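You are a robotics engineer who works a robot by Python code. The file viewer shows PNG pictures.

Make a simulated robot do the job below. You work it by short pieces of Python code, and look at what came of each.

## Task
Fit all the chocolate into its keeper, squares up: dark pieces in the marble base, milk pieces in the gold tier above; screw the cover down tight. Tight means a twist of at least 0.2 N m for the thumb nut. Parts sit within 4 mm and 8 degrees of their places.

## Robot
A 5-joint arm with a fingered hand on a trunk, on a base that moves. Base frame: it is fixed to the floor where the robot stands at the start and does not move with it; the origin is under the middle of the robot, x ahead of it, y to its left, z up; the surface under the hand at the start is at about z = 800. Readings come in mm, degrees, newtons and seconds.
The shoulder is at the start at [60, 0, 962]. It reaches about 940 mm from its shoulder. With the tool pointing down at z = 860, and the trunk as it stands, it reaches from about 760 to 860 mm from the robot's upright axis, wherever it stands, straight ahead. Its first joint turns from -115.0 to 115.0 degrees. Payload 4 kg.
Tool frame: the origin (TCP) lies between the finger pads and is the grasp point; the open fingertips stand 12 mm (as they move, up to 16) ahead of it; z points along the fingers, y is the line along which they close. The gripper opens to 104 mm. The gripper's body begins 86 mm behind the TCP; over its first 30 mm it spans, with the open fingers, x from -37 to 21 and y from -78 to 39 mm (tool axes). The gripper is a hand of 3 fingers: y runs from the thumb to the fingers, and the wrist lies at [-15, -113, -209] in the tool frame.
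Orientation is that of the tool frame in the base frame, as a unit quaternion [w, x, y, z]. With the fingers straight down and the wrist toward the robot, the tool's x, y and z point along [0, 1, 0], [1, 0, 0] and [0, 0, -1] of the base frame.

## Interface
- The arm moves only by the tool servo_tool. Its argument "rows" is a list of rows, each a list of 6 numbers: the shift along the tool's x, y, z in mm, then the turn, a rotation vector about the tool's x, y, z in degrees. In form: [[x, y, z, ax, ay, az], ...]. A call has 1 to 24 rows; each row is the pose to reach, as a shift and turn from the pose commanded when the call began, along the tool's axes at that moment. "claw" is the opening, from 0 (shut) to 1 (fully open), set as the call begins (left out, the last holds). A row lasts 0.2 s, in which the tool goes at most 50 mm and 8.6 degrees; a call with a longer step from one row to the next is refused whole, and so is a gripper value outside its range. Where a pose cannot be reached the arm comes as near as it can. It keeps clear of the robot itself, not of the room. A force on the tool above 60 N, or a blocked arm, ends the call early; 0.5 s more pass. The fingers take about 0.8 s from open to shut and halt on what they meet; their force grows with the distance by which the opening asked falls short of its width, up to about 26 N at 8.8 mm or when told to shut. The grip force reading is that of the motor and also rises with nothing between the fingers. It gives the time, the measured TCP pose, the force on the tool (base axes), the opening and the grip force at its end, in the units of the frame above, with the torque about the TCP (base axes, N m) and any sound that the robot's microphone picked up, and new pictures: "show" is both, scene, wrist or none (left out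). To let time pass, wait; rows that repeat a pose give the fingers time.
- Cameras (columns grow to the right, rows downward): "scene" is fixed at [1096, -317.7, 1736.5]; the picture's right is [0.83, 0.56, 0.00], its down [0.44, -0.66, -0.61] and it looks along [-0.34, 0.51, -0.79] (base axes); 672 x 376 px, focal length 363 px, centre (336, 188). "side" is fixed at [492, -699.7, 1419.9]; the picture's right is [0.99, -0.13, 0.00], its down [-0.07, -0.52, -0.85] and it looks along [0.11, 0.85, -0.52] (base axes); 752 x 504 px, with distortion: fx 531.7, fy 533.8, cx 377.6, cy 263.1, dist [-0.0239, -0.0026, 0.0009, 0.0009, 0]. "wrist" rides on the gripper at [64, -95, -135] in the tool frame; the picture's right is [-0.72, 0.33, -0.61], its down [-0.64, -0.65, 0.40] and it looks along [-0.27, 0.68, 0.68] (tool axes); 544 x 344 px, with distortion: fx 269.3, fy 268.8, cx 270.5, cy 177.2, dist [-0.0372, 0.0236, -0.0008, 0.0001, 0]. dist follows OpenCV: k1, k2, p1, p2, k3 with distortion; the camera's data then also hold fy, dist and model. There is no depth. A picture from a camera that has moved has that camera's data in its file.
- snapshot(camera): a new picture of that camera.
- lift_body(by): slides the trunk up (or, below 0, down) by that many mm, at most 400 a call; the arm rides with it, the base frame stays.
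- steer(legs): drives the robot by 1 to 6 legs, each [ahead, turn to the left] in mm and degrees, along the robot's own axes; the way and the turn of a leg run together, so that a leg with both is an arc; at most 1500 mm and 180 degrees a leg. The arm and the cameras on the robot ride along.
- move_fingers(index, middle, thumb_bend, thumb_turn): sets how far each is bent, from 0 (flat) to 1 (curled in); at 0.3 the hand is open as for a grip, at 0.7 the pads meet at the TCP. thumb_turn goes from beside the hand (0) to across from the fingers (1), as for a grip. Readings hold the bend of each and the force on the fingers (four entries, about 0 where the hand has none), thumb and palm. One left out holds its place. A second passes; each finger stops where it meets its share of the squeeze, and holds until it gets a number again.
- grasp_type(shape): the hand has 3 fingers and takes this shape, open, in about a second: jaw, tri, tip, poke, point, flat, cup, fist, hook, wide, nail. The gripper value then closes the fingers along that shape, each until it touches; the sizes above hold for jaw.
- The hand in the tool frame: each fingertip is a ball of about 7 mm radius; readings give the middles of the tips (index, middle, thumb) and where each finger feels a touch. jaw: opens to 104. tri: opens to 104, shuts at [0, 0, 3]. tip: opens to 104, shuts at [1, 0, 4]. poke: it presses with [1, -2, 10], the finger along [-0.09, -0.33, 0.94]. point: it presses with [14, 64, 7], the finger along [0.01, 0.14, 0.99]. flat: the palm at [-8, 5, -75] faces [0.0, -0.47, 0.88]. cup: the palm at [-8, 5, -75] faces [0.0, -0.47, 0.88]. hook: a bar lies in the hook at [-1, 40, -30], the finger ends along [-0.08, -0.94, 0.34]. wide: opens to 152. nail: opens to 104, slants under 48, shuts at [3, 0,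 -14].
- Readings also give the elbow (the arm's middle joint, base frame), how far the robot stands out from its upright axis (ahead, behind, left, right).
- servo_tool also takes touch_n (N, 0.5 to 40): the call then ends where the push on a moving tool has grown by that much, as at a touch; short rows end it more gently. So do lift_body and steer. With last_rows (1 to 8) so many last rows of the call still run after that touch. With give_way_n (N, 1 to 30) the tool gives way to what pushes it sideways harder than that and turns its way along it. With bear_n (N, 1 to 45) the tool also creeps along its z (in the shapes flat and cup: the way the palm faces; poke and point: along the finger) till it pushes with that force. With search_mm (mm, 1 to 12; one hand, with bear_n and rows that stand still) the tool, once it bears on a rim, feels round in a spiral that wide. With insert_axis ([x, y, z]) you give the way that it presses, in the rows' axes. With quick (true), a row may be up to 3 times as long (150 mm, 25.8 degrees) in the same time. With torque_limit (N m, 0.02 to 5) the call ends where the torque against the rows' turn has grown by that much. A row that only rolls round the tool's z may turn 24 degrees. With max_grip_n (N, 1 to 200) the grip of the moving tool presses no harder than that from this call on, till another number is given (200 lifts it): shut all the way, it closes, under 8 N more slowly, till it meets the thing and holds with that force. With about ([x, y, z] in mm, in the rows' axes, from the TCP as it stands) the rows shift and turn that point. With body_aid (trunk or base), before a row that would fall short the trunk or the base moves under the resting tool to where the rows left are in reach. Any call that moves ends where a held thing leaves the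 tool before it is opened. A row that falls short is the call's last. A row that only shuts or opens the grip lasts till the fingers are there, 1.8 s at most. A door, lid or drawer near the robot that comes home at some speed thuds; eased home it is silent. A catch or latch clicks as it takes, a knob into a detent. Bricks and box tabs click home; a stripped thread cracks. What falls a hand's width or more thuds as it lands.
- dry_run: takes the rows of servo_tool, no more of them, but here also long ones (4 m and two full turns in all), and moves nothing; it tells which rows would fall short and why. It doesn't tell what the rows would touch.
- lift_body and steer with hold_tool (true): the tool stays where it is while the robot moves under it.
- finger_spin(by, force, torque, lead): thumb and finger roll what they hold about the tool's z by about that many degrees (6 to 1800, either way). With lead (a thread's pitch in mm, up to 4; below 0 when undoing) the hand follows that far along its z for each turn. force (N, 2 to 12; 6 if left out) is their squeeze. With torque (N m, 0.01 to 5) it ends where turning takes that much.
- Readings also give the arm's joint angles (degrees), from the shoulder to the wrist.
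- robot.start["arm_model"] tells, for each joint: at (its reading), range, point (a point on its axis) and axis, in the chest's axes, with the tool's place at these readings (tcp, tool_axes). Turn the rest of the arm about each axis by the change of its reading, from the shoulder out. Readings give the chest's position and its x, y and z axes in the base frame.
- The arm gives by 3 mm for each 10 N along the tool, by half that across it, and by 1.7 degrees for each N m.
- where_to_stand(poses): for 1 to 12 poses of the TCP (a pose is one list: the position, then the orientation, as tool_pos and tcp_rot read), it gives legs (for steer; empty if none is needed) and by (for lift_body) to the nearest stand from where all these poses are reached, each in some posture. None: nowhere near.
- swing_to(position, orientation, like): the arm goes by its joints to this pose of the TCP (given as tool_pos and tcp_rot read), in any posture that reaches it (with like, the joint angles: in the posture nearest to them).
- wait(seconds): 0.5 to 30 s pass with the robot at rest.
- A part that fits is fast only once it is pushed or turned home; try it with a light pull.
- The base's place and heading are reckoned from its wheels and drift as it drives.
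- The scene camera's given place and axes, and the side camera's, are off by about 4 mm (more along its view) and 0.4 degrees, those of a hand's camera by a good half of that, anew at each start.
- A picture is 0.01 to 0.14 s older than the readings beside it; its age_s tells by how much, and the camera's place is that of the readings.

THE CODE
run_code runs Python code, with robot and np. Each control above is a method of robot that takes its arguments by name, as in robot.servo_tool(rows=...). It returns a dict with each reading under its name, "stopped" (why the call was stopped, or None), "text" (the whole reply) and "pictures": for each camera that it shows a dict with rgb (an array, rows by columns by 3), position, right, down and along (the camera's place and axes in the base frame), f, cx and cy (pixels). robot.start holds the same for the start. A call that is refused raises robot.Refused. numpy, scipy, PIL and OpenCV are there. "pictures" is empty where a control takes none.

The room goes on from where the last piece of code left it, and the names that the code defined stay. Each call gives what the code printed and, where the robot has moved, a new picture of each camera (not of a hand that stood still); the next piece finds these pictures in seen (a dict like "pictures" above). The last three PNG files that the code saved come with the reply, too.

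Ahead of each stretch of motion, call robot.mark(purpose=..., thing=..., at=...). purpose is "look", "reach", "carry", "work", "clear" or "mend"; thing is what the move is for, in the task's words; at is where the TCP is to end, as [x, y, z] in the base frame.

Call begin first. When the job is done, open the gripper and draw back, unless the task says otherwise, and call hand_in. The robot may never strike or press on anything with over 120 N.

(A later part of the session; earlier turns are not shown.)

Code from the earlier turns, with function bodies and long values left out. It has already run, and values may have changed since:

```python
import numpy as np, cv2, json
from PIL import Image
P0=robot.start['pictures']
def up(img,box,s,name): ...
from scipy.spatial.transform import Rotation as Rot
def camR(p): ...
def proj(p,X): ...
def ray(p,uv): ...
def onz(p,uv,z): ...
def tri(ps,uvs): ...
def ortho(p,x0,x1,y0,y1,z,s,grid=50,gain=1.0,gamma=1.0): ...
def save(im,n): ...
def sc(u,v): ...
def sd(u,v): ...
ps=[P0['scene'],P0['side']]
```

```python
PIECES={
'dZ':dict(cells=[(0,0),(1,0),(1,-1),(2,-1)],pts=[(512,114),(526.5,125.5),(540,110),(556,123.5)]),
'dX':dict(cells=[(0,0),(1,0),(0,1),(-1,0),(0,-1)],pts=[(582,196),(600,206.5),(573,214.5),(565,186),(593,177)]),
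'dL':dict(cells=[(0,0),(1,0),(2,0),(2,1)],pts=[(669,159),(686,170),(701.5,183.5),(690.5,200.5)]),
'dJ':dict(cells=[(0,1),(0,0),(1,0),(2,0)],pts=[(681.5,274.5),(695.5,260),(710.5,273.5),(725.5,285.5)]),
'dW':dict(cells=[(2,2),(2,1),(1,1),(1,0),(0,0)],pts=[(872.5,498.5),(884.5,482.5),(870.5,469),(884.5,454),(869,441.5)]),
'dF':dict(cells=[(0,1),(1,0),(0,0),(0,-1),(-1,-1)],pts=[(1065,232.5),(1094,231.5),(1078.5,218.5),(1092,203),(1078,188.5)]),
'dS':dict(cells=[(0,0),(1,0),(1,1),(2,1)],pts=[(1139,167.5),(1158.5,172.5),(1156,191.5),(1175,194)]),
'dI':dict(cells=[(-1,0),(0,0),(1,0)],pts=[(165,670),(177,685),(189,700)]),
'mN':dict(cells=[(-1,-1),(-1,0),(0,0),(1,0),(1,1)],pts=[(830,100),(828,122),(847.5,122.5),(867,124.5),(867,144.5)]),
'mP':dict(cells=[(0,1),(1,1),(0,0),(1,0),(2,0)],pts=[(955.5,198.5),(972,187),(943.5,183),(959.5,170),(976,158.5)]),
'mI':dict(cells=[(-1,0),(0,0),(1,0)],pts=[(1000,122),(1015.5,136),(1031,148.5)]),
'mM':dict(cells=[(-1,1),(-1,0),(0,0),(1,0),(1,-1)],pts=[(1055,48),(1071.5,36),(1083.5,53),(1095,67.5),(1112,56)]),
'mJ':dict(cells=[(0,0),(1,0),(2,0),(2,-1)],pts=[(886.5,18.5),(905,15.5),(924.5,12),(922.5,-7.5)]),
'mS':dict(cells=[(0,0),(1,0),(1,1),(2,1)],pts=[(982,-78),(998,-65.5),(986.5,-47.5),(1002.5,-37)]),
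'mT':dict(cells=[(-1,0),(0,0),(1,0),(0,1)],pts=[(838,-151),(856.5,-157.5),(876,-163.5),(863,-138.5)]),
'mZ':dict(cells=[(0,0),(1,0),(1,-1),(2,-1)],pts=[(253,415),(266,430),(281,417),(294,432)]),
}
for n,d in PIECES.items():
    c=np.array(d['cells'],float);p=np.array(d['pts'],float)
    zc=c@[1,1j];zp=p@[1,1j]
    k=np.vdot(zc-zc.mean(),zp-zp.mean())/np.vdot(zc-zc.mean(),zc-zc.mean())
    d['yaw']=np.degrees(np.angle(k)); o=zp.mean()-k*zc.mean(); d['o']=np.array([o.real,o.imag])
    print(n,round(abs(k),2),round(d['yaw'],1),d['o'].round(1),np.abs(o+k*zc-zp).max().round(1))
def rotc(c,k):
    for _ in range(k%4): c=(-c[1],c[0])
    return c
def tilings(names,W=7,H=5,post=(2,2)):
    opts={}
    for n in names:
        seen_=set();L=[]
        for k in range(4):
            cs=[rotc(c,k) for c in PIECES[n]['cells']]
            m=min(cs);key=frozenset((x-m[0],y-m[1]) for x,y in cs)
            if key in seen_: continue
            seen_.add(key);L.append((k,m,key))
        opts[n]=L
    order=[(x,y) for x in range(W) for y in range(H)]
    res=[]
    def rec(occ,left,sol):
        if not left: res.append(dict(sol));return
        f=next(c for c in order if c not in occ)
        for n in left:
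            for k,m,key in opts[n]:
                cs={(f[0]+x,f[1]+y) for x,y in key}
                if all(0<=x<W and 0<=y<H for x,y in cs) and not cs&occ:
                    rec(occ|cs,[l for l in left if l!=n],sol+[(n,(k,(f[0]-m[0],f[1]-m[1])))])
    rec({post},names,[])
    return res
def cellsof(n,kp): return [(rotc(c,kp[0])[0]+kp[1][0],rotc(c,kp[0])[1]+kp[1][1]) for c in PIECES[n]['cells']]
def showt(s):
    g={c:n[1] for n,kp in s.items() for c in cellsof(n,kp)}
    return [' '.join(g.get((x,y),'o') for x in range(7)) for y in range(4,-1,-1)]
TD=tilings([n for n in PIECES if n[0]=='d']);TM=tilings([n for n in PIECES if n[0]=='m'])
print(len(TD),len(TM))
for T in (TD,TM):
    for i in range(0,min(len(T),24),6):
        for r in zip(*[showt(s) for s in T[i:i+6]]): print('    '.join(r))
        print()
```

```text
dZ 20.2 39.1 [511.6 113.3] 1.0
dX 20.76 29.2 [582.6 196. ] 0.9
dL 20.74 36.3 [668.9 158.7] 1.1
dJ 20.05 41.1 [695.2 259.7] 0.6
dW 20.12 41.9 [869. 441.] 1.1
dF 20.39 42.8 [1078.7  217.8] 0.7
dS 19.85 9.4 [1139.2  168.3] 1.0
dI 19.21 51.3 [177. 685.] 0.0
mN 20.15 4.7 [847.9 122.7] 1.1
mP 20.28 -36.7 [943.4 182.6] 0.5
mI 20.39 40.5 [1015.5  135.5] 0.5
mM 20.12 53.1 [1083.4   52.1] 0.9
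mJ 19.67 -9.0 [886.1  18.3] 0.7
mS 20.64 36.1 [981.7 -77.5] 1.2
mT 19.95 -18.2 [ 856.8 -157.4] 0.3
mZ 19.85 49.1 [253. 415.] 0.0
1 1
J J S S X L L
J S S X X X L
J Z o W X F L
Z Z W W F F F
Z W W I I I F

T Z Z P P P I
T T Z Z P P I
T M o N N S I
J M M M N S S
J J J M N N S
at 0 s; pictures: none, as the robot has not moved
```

```python
def crop(img,box,s,gamma=1.0):
    x0,y0,x1,y1=box
    im=cv2.resize(np.ascontiguousarray(img[y0:y1,x0:x1]),None,fx=s,fy=s,interpolation=cv2.INTER_LANCZOS4)
    return (255*(im/255.)**gamma).astype(np.uint8)
S=P0['side']['rgb']
a=np.hstack([crop(S,(540,380,600,420),12),crop(S,(525,315,585,355),12)])
b=np.hstack([crop(S,(410,305,470,345),12),crop(S,(475,240,535,280),12)])
save(np.vstack([a,b]),'a.png')
save(np.hstack([crop(S,(140,60,260,170),7,0.6),crop(P0['wrist']['rgb'],(50,140,160,250),7,0.6)[:770,:600]]),'b.png')
def q2R(q): return Rot.from_quat([q[1],q[2],q[3],q[0]]).as_matrix()
def R2q(R):
    q=Rot.from_matrix(R).as_quat(); return [float(q[3]),float(q[0]),float(q[1]),float(q[2])]
def Rdown(az):
    a=np.radians(az); y=np.array([np.cos(a),np.sin(a),0]); z=np.array([0,0,-1.]); return np.c_[np.cross(y,z),y,z]
st=robot.start
p0=np.array(st['tool_pos']);R0=q2R(st['tcp_rot'])
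def row_to(p,R,pc,Rc): return list(Rc.T@(np.array(p)-pc))+list(np.degrees(Rot.from_matrix(Rc.T@R).as_rotvec()))
for r in (300,400,500,600,700,780):
    az=60
    R=Rdown(az); p=np.array([63.3,-1,0])+R[:,1]*r+R[:,0]*15+[0,0,850]
    o=robot.dry_run(rows=[[float(v) for v in row_to(p,R,p0,R0)]]); print(r,o['text'])
```

```text
300 would fall short: row 1 (row 1: joint 3 at its end (1 is at the shoulder); short by 62.0 mm and 1.0 degrees; the last pose is in reach with the trunk moved by 450.0 mm; with body_aid the robot looks for a place from which the rows are in reach)
fingertips at the last pose, as now bent (base frame): [[225.0, 318.0, 847.0], [240.0, 311.0, 846.0], [171.0, 214.0, 848.0]]
400 every row is in reach
fingertips at the last pose, as now bent (base frame): [[275.0, 405.0, 847.0], [290.0, 397.0, 846.0], [221.0, 301.0, 848.0]]
500 every row is in reach
fingertips at the last pose, as now bent (base frame): [[324.0, 492.0, 847.0], [340.0, 484.0, 846.0], [271.0, 387.0, 848.0]]
600 every row is in reach
fingertips at the last pose, as now bent (base frame): [[374.0, 578.0, 847.0], [390.0, 571.0, 846.0], [321.0, 474.0, 848.0]]
700 every row is in reach
fingertips at the last pose, as now bent (base frame): [[424.0, 665.0, 847.0], [440.0, 657.0, 846.0], [371.0, 561.0, 848.0]]
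780 every row is in reach
fingertips at the last pose, as now bent (base frame): [[464.0, 734.0, 846.0], [479.0, 727.0, 845.0], [411.0, 630.0, 848.0]]
at 0 s; pictures: scene, wrist, side, a.png, b.png
```

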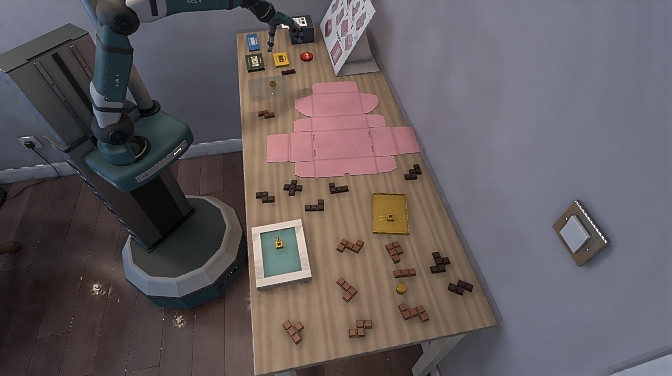

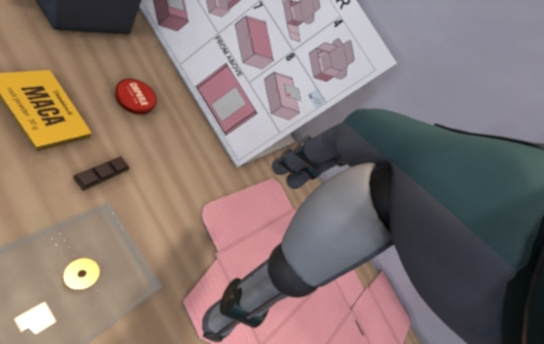

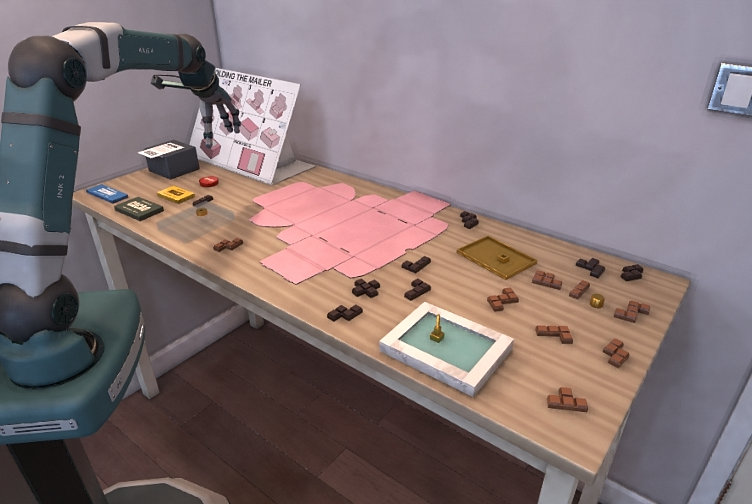

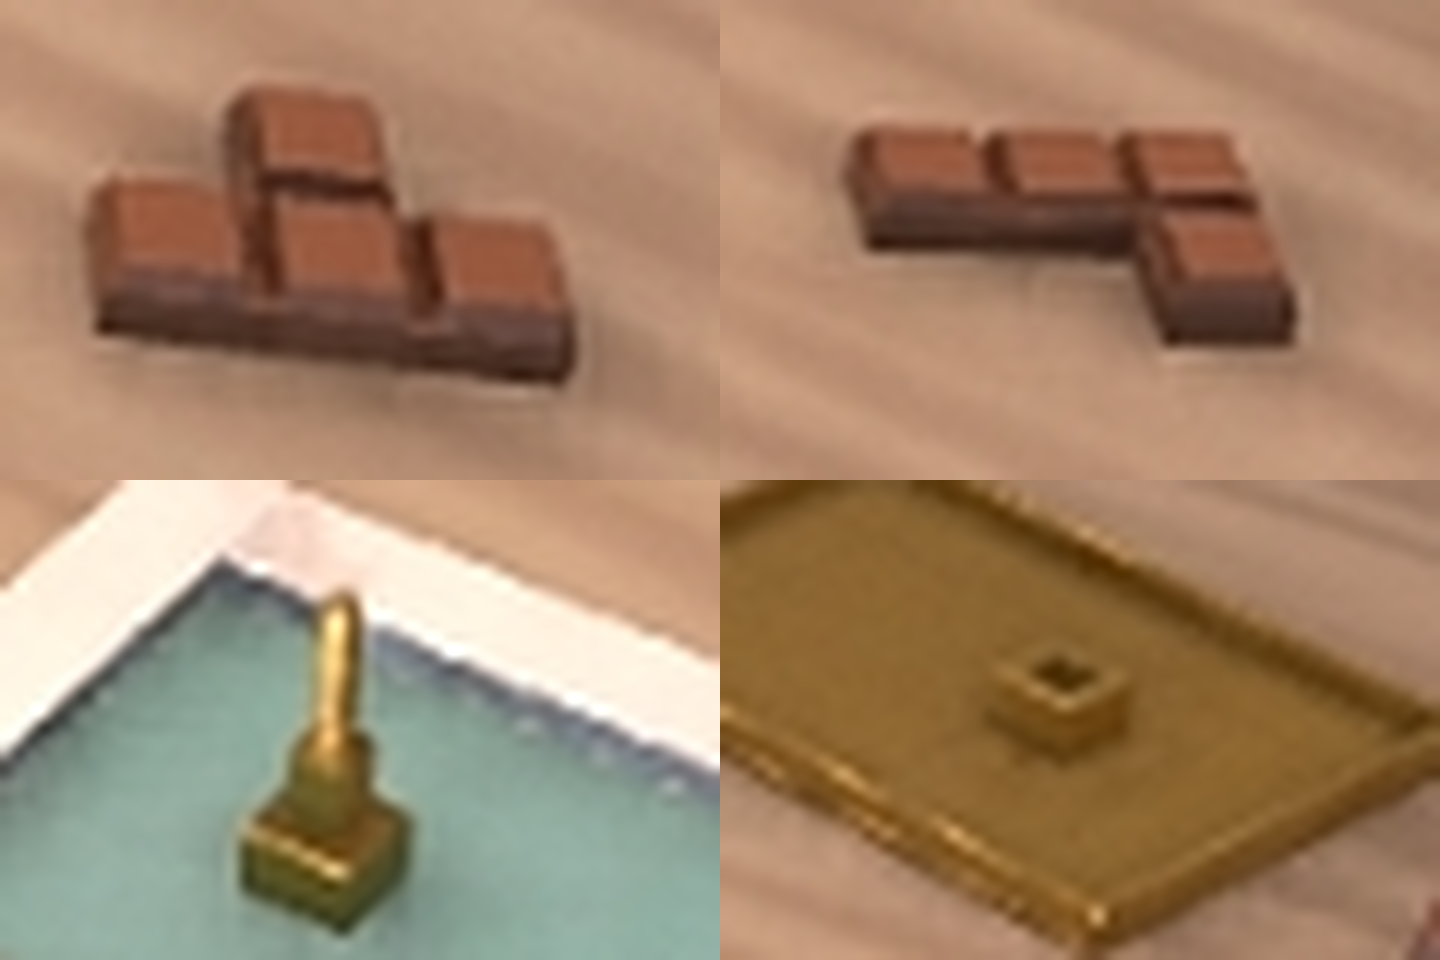

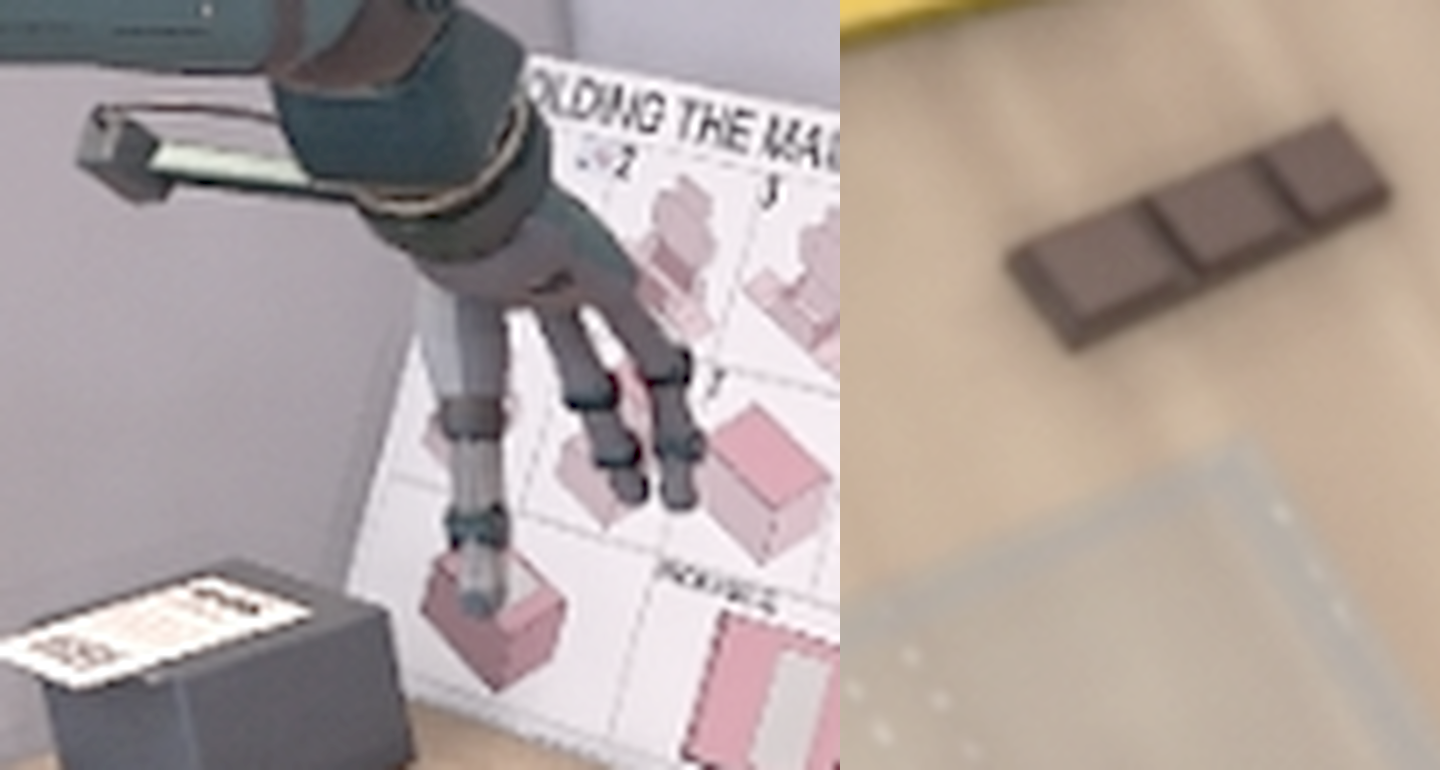

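```python
def drawbox(im,p,lo,hi,col,s,off=(0,0)):
    import itertools
    C=np.array(list(itertools.product(*zip(lo,hi))),float)
    for i in range(8):
        for j in range(i+1,8):
            if (C[i]!=C[j]).sum()==1:
                L=np.linspace(C[i],C[j],12); c=(L-p['position'])@camR(p).T
                uv=((proj(p,L)-off+.5)*s-.5)
                cv2.polylines(im,[np.round(uv).astype(np.int32)],False,col,1,cv2.LINE_AA)
a=crop(P0['scene']['rgb'],(0,0,300,376),3,0.6); b=crop(P0['side']['rgb'],(0,0,260,504),2.238,0.6)
for im,p,s in ((a,P0['scene'],3),(b,P0['side'],2.238)):
    drawbox(im,p,(-130,-160,730),(200,160,810),(255,255,0),s)
    drawbox(im,p,(-250,-110,250),(-110,110,1400),(0,255,0),s)
    t=np.linspace(0,2*np.pi,40)
    for z in (0,250):
        uv=(proj(p,np.c_[290*np.cos(t),290*np.sin(t),0*t+z])+.5)*s-.5
        cv2.polylines(im,[np.round(uv).astype(np.int32)],False,(255,0,255),1,cv2.LINE_AA)
    for X in [(60,0,962),(60,0,862),(117,145,1267)]:
        u=(proj(p,np.array(X,float))+.5)*s; cv2.circle(im,(int(u[0]),int(u[1])),5,(255,0,0),-1)
h=min(a.shape[0],b.shape[0]); save(np.hstack([a[:h],b[:h]]),'a.png')
```

```text
at 0 s; pictures: a.png
```

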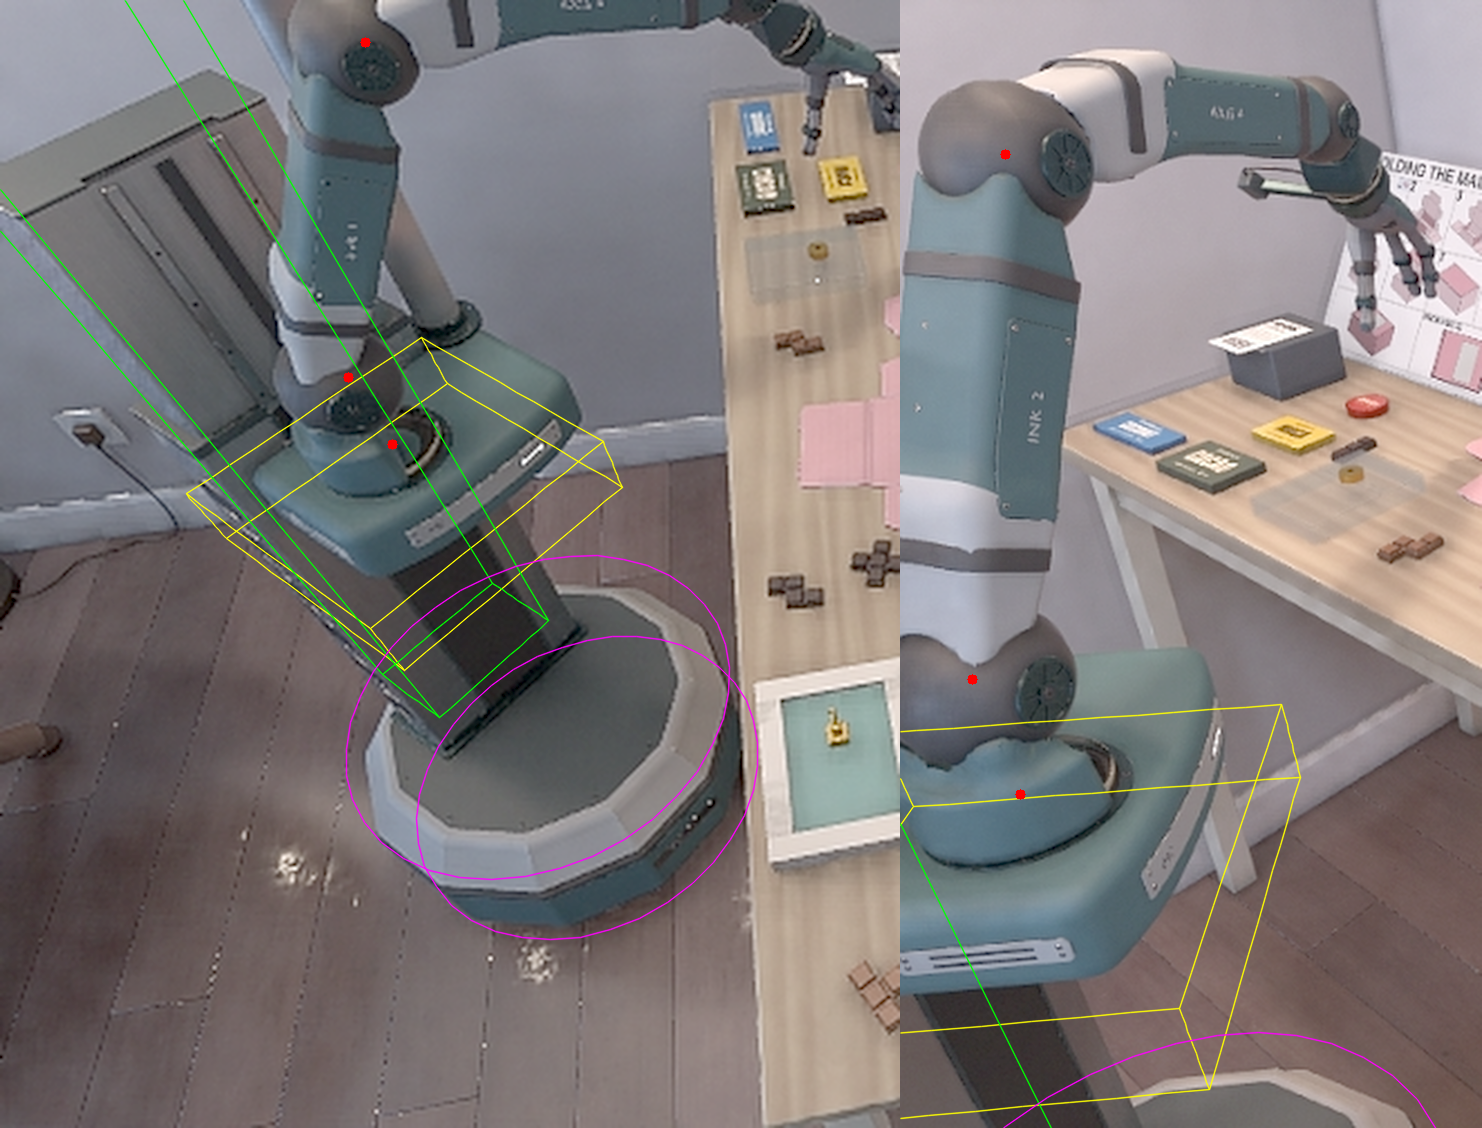

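```python
print(onz(P0['scene'],[(17,247),(2,195),(5,176),(238,150)],0).round())
LOG=[]
def upd(o):
    global st
    st=o; LOG.append({k:v for k,v in o.items() if k!='pictures'}); return o
robot.mark(purpose='reach',thing='dark three-square piece',at=[177,685,812])
o=upd(robot.grasp_type(shape='tip')); print(o['text'])
o=upd(robot.lift_body(by=170)); print(o['text'])
```

```text
[[ -846.  -493.     0.]
 [-1267.  -359.     0.]
 [-1401.  -273.     0.]
 [ -358.   694.    -0.]]
time_s: 0.9
tool_pos: [272.3, 587.0, 1019.8]
tcp_rot: [0.0, 0.185, 0.983, 0.001]
force: [0.0, 0.6, -0.3]
torque: [0.01, -0.01, 0.03]
width: 103.2
finger_force: 0.0
shape: tip
bend: [0.31, 0.9, 0.3, 0.97]
finger forces: [0.0, 0.1, 0.0, 0.0, 0.1, 0.1]
fingertips: [[0.9, 57.8, 2.9], [-9.2, -3.1, -42.8], [0.1, -59.6, 1.9]]
joint angles: [-68.7, 20.7, 0.0, 81.3, 0.0, 40.9, -0.1]
elbow: [117.1, 145.3, 1266.6]
trunk travel left (down, up): [-475.0, 515.0]
robot x, y, heading: [3.3, -0.9, -0.1]
stands out: [310.0, 286.0, 651.0, 326.0]
chest position: [0.8, -0.6, 960.9]
chest axes: [[1.0, 0.0, 0.0], [0.0, 1.0, -0.0002], [0.0, 0.0002, 1.0]]
time_s: 3.4
tool_pos: [272.7, 586.5, 1189.4]
tcp_rot: [0.0, 0.185, 0.983, 0.001]
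force: [0.1, -0.4, -0.5]
torque: [0.01, 0.03, 0.0]
width: 103.7
finger_force: 0.1
shape: tip
bend: [0.3, 0.93, 0.3, 0.97]
finger forces: [0.0, 0.1, 0.0, 0.1, 0.1, 0.0]
fingertips: [[1.6, 57.5, 2.8], [-8.3, -2.7, -46.7], [-0.5, -59.5, 2.1]]
joint angles: [-68.7, 20.7, 0.0, 81.2, 0.0, 41.1, 0.0]
elbow: [115.7, 144.8, 1432.8]
trunk travel left (down, up): [-645.0, 345.0]
robot x, y, heading: [3.3, -0.9, -0.1]
stands out: [310.0, 286.0, 652.0, 326.0]
chest position: [-0.8, 1.2, 1130.3]
chest axes: [[1.0, 0.0, 0.0], [0.0, 1.0, -0.0004], [0.0, 0.0004, 1.0]]
at 3 s; pictures: scene, wrist, side
```

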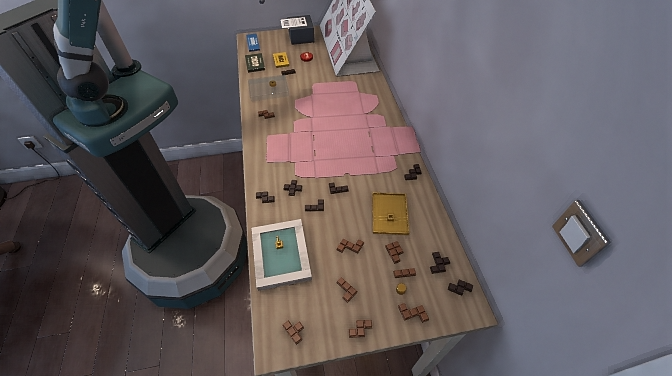

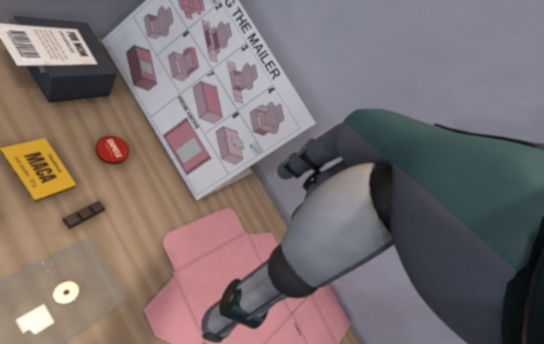

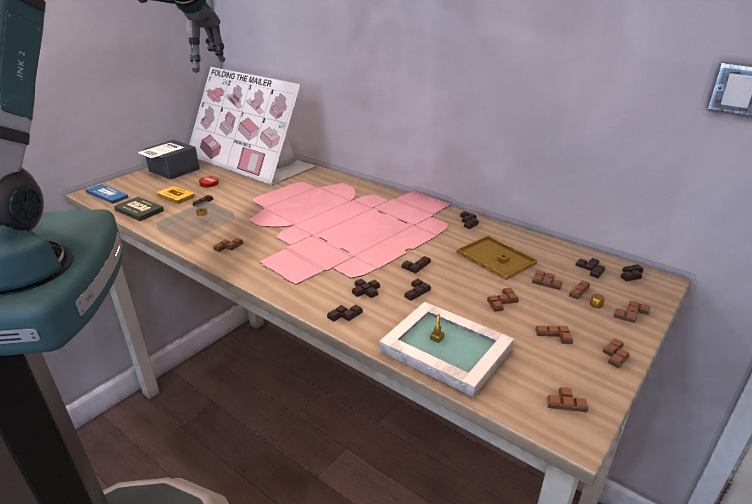

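```python
src=r'''
import numpy as np, cv2
from scipy.spatial.transform import Rotation as Rot
from scipy.optimize import least_squares
def Rz(a): return Rot.from_euler('z',a,degrees=True).as_matrix()
def Ry(a): return Rot.from_euler('y',a,degrees=True).as_matrix()
def Rv(v): return Rot.from_rotvec(np.radians(v)).as_matrix()
def rv(R): return np.degrees(Rot.from_matrix(R).as_rotvec())
def wrap(a,m=360): return (a+m/2)%m-m/2
def dirv(a): return np.array([np.cos(np.radians(a)),np.sin(np.radians(a)),0.])
def ang(v): return np.degrees(np.arctan2(v[1],v[0]))
WT=np.array([-15.1,-113.4,-209.2]); A0=np.array([0.602,0,-0.7984]); A0/=np.linalg.norm(A0); AT=np.array([0,A0[0],-A0[2]]); S0=142.98
def toolR(psi,s,r): return Rz(psi)@Ry(s-S0)@Rv(A0*r)@Rdown(0)
def poseR(p,s,r,J):
    """tool orientation for TCP p, pitch sum s, roll r, first axis at J"""
    w=toolR(0,s,r)@WT; d=np.asarray(p)[:2]-J[:2]
    psi=ang(d)-np.degrees(np.arcsin(-w[1]/np.hypot(*d)))
    return toolR(psi,s,r),psi
def joints(p,s,r,J):
    R,psi=poseR(p,s,r,J); W=p+R@WT-J; rad=W@dirv(psi); z=W[2]; D=np.hypot(rad,z); a,b=341.4,356.7
    if D>a+b: return None
    be=np.degrees(np.arccos((D*D-a*a-b*b)/(2*a*b))); al=np.degrees(np.arccos((a*a+D*D-b*b)/(2*a*D)))
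    j2=np.degrees(np.arctan2(rad,z))-al-6.28; j4=be+12.3
    return np.array([psi,j2,j4,s-j2-j4,r])
def cur():
    return np.array(st['tool_pos'],float),q2R(st['tcp_rot'])
def sr(R,p,J):
    W=p+R@WT; psi=ang(W-J); Rl=Rz(-psi)@R; a=Rl@AT
    s=np.degrees(np.arctan2(a[0],a[2]))%360
    M=(Ry(s-S0)).T@Rl@Rdown(0).T
    return s,float(rv(M)@A0),psi,np.degrees(np.arcsin(a[1]))
def getJ():
    """first axis (at shoulder height), mean of the readings since the base last moved"""
    xs=[np.array(l['chest position'])+Rz(l['robot x, y, heading'][2])@[60,0,0] for l in LOG[LOG0:]]
    J=np.mean(xs,0); J[2]=xs[-1][2]; return J
def path(wps,J,v=42,w=7.0,ease=True,start=None):
    """wps: list of (p,s,r); cylindrical blend with rounded corners; returns poses"""
    p0,R0=cur() if start is None else start; s0,r0,_,_=sr(R0,p0,J)
    def cyl(p,s,r,ref=None):
        d=np.asarray(p)[:2]-J[:2]; a=ang(d)
        if ref is not None: a=ref+wrap(a-ref)
        return np.array([a,np.hypot(*d),p[2],s,r])
    Q=[cyl(p0,s0,r0)]
    for p,s,r in wps: Q.append(cyl(p,s,r,Q[-1][0]))
    Q=np.array(Q)
    def pose(q):
        p=np.r_[J[:2]+q[1]*dirv(q[0])[:2],q[2]]; return p,poseR(p,q[3],q[4],J)[0]
    def cost(a,b):
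        (pa,Ra),(pb,Rb)=pose(a),pose(b)
        return max(np.linalg.norm(pa-pb)/v,np.linalg.norm(rv(Ra.T@Rb))/w)
    pts=[Q[0]]
    for i in range(1,len(Q)):
        if i<len(Q)-1:
            la,lb=cost(Q[i-1],Q[i])+1e-9,cost(Q[i],Q[i+1])+1e-9; c=min(la*.45,lb*.45,1.5)
            a=Q[i]+(Q[i-1]-Q[i])*c/la; b=Q[i]+(Q[i+1]-Q[i])*c/lb
            pts+=list(np.linspace(pts[-1],a,25)[1:])
            pts+=[(1-t)**2*a+2*t*(1-t)*Q[i]+t*t*b for t in np.linspace(0,1,13)[1:]]
        else: pts+=list(np.linspace(pts[-1],Q[i],25)[1:])
    pts=np.array(pts); L=np.r_[0,np.cumsum([cost(a,b)+1e-9 for a,b in zip(pts[:-1],pts[1:])])]
    n=max(1,int(np.ceil(L[-1]+(1.4 if ease and L[-1]>0.6 else 0))))
    wt=np.ones(n)
    if ease and n>=3: wt[0]=.5; wt[-1]=.35; wt[-2]=min(wt[-2],.75)
    elif ease and n==2: wt[:]=[1,.6]
    T=np.cumsum(wt)/wt.sum()*L[-1]
    return [pose(np.array([np.interp(t,L,pts[:,k]) for k in range(5)])) for t in T]
def rows_of(poses,ref):
    pc,Rc=ref
    return [[round(float(x),3) for x in np.r_[Rc.T@(p-pc),rv(Rc.T@R)]] for p,R in poses]
def run(poses,hold=0,ref=None,**kw):
    poses=list(poses)+[poses[-1]]*hold; ref=ref or cur(); show=kw.pop('show',None)
    n=int(np.ceil(len(poses)/24)); m=int(np.ceil(len(poses)/n))
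    for i in range(n):
        ch=poses[i*m:(i+1)*m]; k=dict(kw)
        if i==n-1 and show: k['show']=show
        o=upd(robot.servo_tool(rows=rows_of(ch,ref),**k)); ref=ch[-1]
        if o['stopped']: print('STOP:',o['stopped']); break
    p,R=cur(); print('t=%.1f'%o['time_s'],'at',p,'err',(p-poses[-1][0]).round(1),rv(R@poses[-1][1].T).round(2),'F',o['force'],'w',o['width'],'grip',o['finger_force'])
    extra=[l for l in o['text'].split('\n') if l.split(':')[0] not in KEYS]
    if extra: print(extra)
    return o
KEYS=['time_s','tool_pos','tcp_rot','force','torque','width','finger_force','shape','bend','finger forces','fingertips','joint angles','elbow','trunk travel left (down, up)','robot x, y, heading','stands out','chest position','chest axes']
def grasp_pose(mid,cdir,J,tips,flip=False,r0=0):
    """tips: (index, thumb) ball centres in the tool frame; cdir: azimuth of thumb->index"""
    ti,tt=np.asarray(tips[0],float),np.asarray(tips[1],float); d=(ti-tt)/np.linalg.norm(ti-tt); c=dirv(cdir); mid=np.asarray(mid,float)
    def f(x):
        R,_=poseR(x[:3],x[3],x[4],J); return np.r_[x[:3]+R@(ti+tt)/2-mid,(R@d-c)*100]
    x=least_squares(f,np.r_[mid,(360-S0 if flip else S0),r0]).x
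    return x[:3],x[3],x[4]
'''
open('kin.py','w').write(src); exec(src)
LOG0=0
J=getJ(); p,R=cur(); print(J,sr(R,p,J),joints(p,*sr(R,p,J)[:2],J))
W0=dict(P0['wrist']); W1=dict(seen['wrist'])
print(tri([P0['wrist'],P0['side'],P0['scene']],[(102.3,171.8),(202.9,199.2),(288.5,71.3)]))
g=grasp_pose([176,685,812+55],51,J,([1,42,6],[0,-43,5])); print(g, joints(*g,J), poseR(*g,J)[0].round(2))
ps=path([g],J); print(len(ps)); print(robot.dry_run(rows=rows_of(ps,cur()))['text'])
import os; print(os.cpu_count())
```

```text
[5.99999086e+01 1.95280298e-01 1.13030000e+03] (np.float64(142.8708332132372), -0.004276900128910537, np.float64(68.66189282055207), np.float64(0.029813471465461032)) [ 6.86731442e+01  2.06938036e+01  8.11470956e+01  4.10299340e+01
 -4.27690013e-03]
(array([176.52058721, 692.1342359 , 808.34166447]), [array([1.62, 2.99]), array([-1.7 ,  0.92]), array([ 0.85, -0.98])])
(array([178.31315471, 683.67931748, 871.86365222]), np.float64(136.91955456539642), np.float64(35.139423908753336)) [77.47515996 52.53155394 87.87632699 -3.48832636 35.13942391] [[-0.71  0.64 -0.3 ]
 [ 0.59  0.77  0.26]
 [ 0.39  0.01 -0.92]]
10
every row is in reach
fingertips at the last pose, as now bent (base frame): [[214.0, 728.0, 871.0], [197.0, 663.0, 911.0], [139.0, 637.0, 870.0]]
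2
at 3 s; pictures: scene, wrist, side
```

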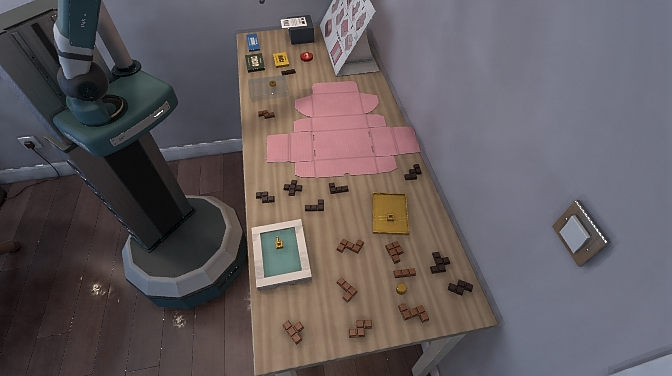

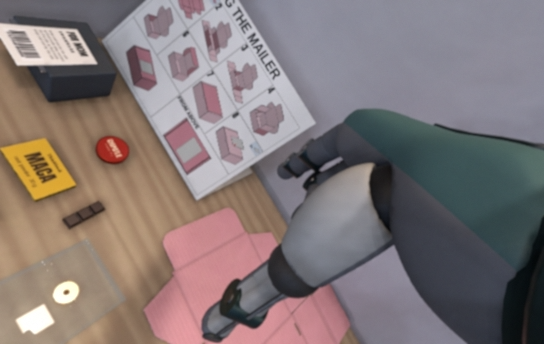

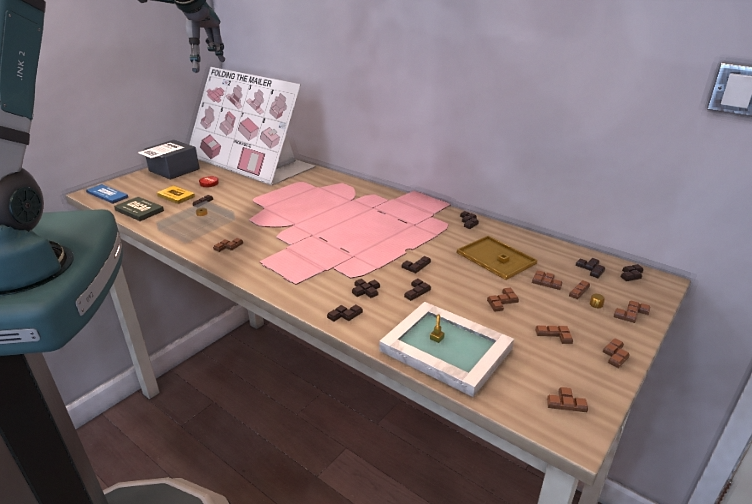

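```python
g=grasp_pose([177,688,810+45],51,J,([1,42,6],[0,-43,5]))
o=run(path([g],J),claw=0.70,show='wrist'); print(o['text'])
W2=dict(o['pictures']['wrist']); W2['tool']=cur(); W2['tips']=np.array(o['fingertips'])
save(crop(W2['rgb'],(60,60,400,344),4,0.7),'a.png')
```

```text
t=5.9 at [179.9 685.  860.1] err [ 0.6 -1.7  0.2] [-0.15  0.02 -0.03] F [0.3, 0.0, -0.2] w 72.4 grip 0.2
["joints allow a turn about the tool's z of: [0.0, 0.0]"]
time_s: 5.9
tool_pos: [179.9, 685.0, 860.1]
tcp_rot: [-0.187, 0.334, 0.921, 0.07]
force: [0.3, 0.0, -0.2]
torque: [-0.03, 0.01, -0.02]
width: 72.4
finger_force: 0.2
shape: tip
bend: [0.42, 0.93, 0.43, 1.0]
finger forces: [0.0, 0.1, 0.0, 0.0, 0.0, 0.0]
fingertips: [[0.1, 42.9, 4.1], [-8.9, -4.6, -47.2], [0.2, -44.0, 3.1]]
joint angles: [-77.5, 54.4, 0.0, 86.7, 0.0, -3.9, 35.1]
elbow: [127.3, 289.0, 1298.0]
joints allow a turn about the tool's z of: [0.0, 0.0]
trunk travel left (down, up): [-645.0, 345.0]
robot x, y, heading: [3.3, -0.9, -0.1]
stands out: [286.0, 286.0, 732.0, 326.0]
chest position: [-0.7, 1.1, 1130.3]
chest axes: [[1.0, 0.0, -0.0001], [0.0, 1.0, -0.0003], [0.0001, 0.0003, 1.0]]
at 6 s; pictures: scene, wrist, side, a.png
```

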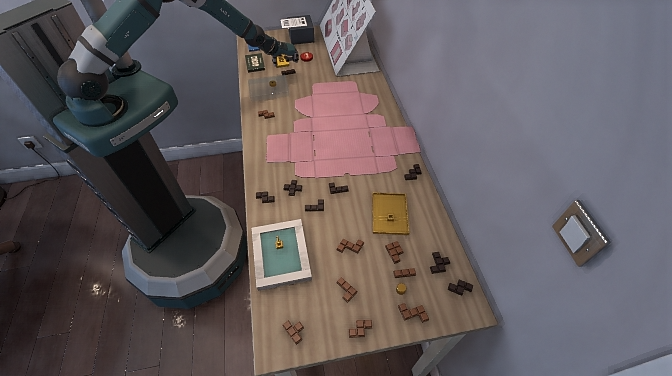

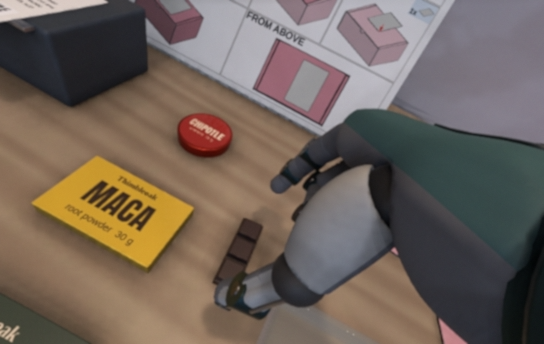

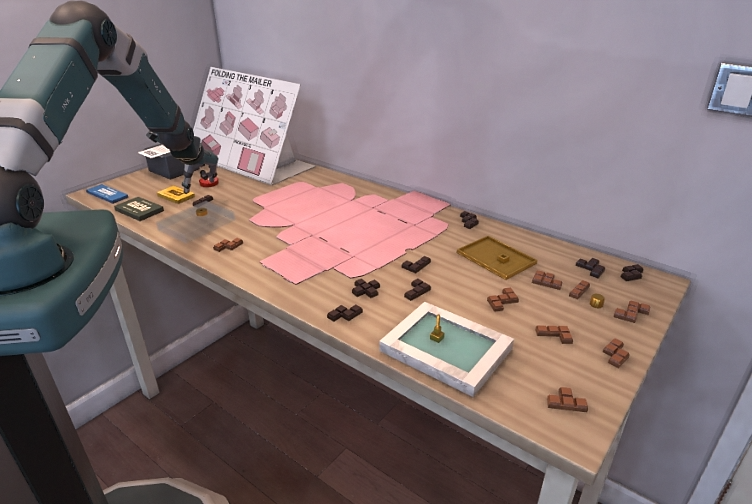

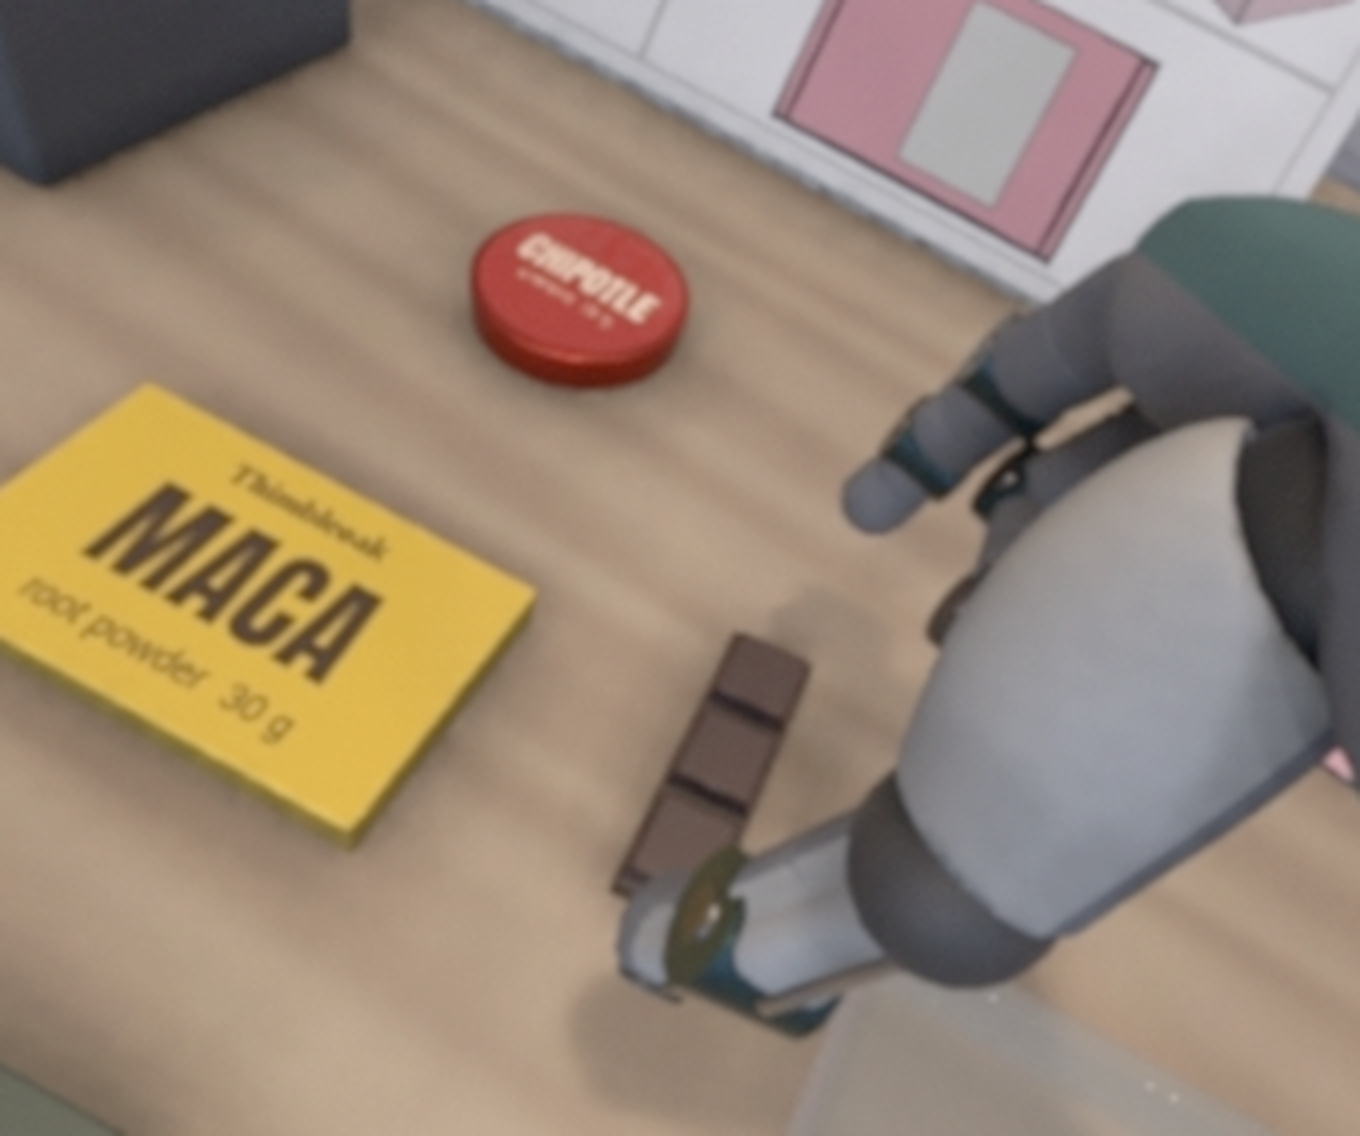

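```python
# given mount of the wrist camera in the tool frame
Ms=[];Ps=[]
for W,l in ((W0,robot.start),(W1,LOG[1]),(W2,LOG[2])):
    R=q2R(l['tcp_rot']); Ms.append(R.T@camR(W).T); Ps.append(R.T@(W['position']-np.array(l['tool_pos'])))
print(np.round(Ms,4),np.round(Ps,2))
MC=Rot.from_matrix(np.array(Ms)).mean().as_matrix(); PC=np.mean(Ps,0)
def toolcam(W,d=np.zeros(6)):
    c=dict(W); M=MC@Rv(d[3:]); c['position']=PC+d[:3]; c['right'],c['down'],c['along']=M.T; return c
ims=[]
for W,l in ((W0,robot.start),(W1,LOG[1]),(W2,LOG[2])):
    c=toolcam(W); im=crop(W['rgb'],(190,120,330,344),5,0.7)
    for t in np.array(l['fingertips']):
        d=t-c['position']; d/=np.linalg.norm(d); e1=np.cross(d,[0,0,1]); e1/=np.linalg.norm(e1); e2=np.cross(d,e1)
        a=np.linspace(0,2*np.pi,40); uv=(proj(c,t+7*(np.outer(np.cos(a),e1)+np.outer(np.sin(a),e2)))-(190,120)+.5)*5-.5
        cv2.polylines(im,[np.round(uv*16).astype(np.int32)],False,(255,255,0),1,cv2.LINE_AA,4)
    ims.append(im)
save(np.hstack(ims[1:]),'a.png')
def onx(c,uv,x=0):
    r=ray(c,uv); return c['position']+r*((x-c['position'][0])/r[:,0])[:,None]
print(onx(toolcam(W2),[(222,296),(248,297),(297,281),(385,200),(279,184),(289,177),(308,160),(350,140)]).round())
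print(onx(toolcam(W1),[(215,328),(245,304),(293,271),(385,200),(287,172),(297,166),(313,155),(350,140)]).round())
```

```text
[[[-0.7179 -0.642  -0.2692]
  [ 0.3282 -0.6532  0.6824]
  [-0.6139  0.4015  0.6796]]

 [[-0.7165 -0.6437 -0.2685]
  [ 0.3293 -0.6515  0.6834]
  [-0.6149  0.4013  0.6789]]

 [[-0.7192 -0.6409 -0.2685]
  [ 0.3263 -0.6527  0.6838]
  [-0.6134  0.4042  0.6784]]] [[  66.49  -95.75 -136.36]
 [  67.32  -95.54 -135.06]
 [  65.3   -96.61 -133.81]]
[[  0. -44.  17.]
 [  0. -48. -13.]
 [  0. -44. -48.]
 [  0. -15. -88.]
 [  0.  50.   9.]
 [  0.  52.  -2.]
 [  0.  60. -20.]
 [  0.  51. -60.]]
[[  0. -62.   7.]
 [  0. -51. -13.]
 [  0. -38. -43.]
 [  0. -15. -88.]
 [  0.  62.   5.]
 [  0.  62.  -7.]
 [  0.  63. -24.]
 [  0.  51. -60.]]
at 6 s; pictures: a.png
```

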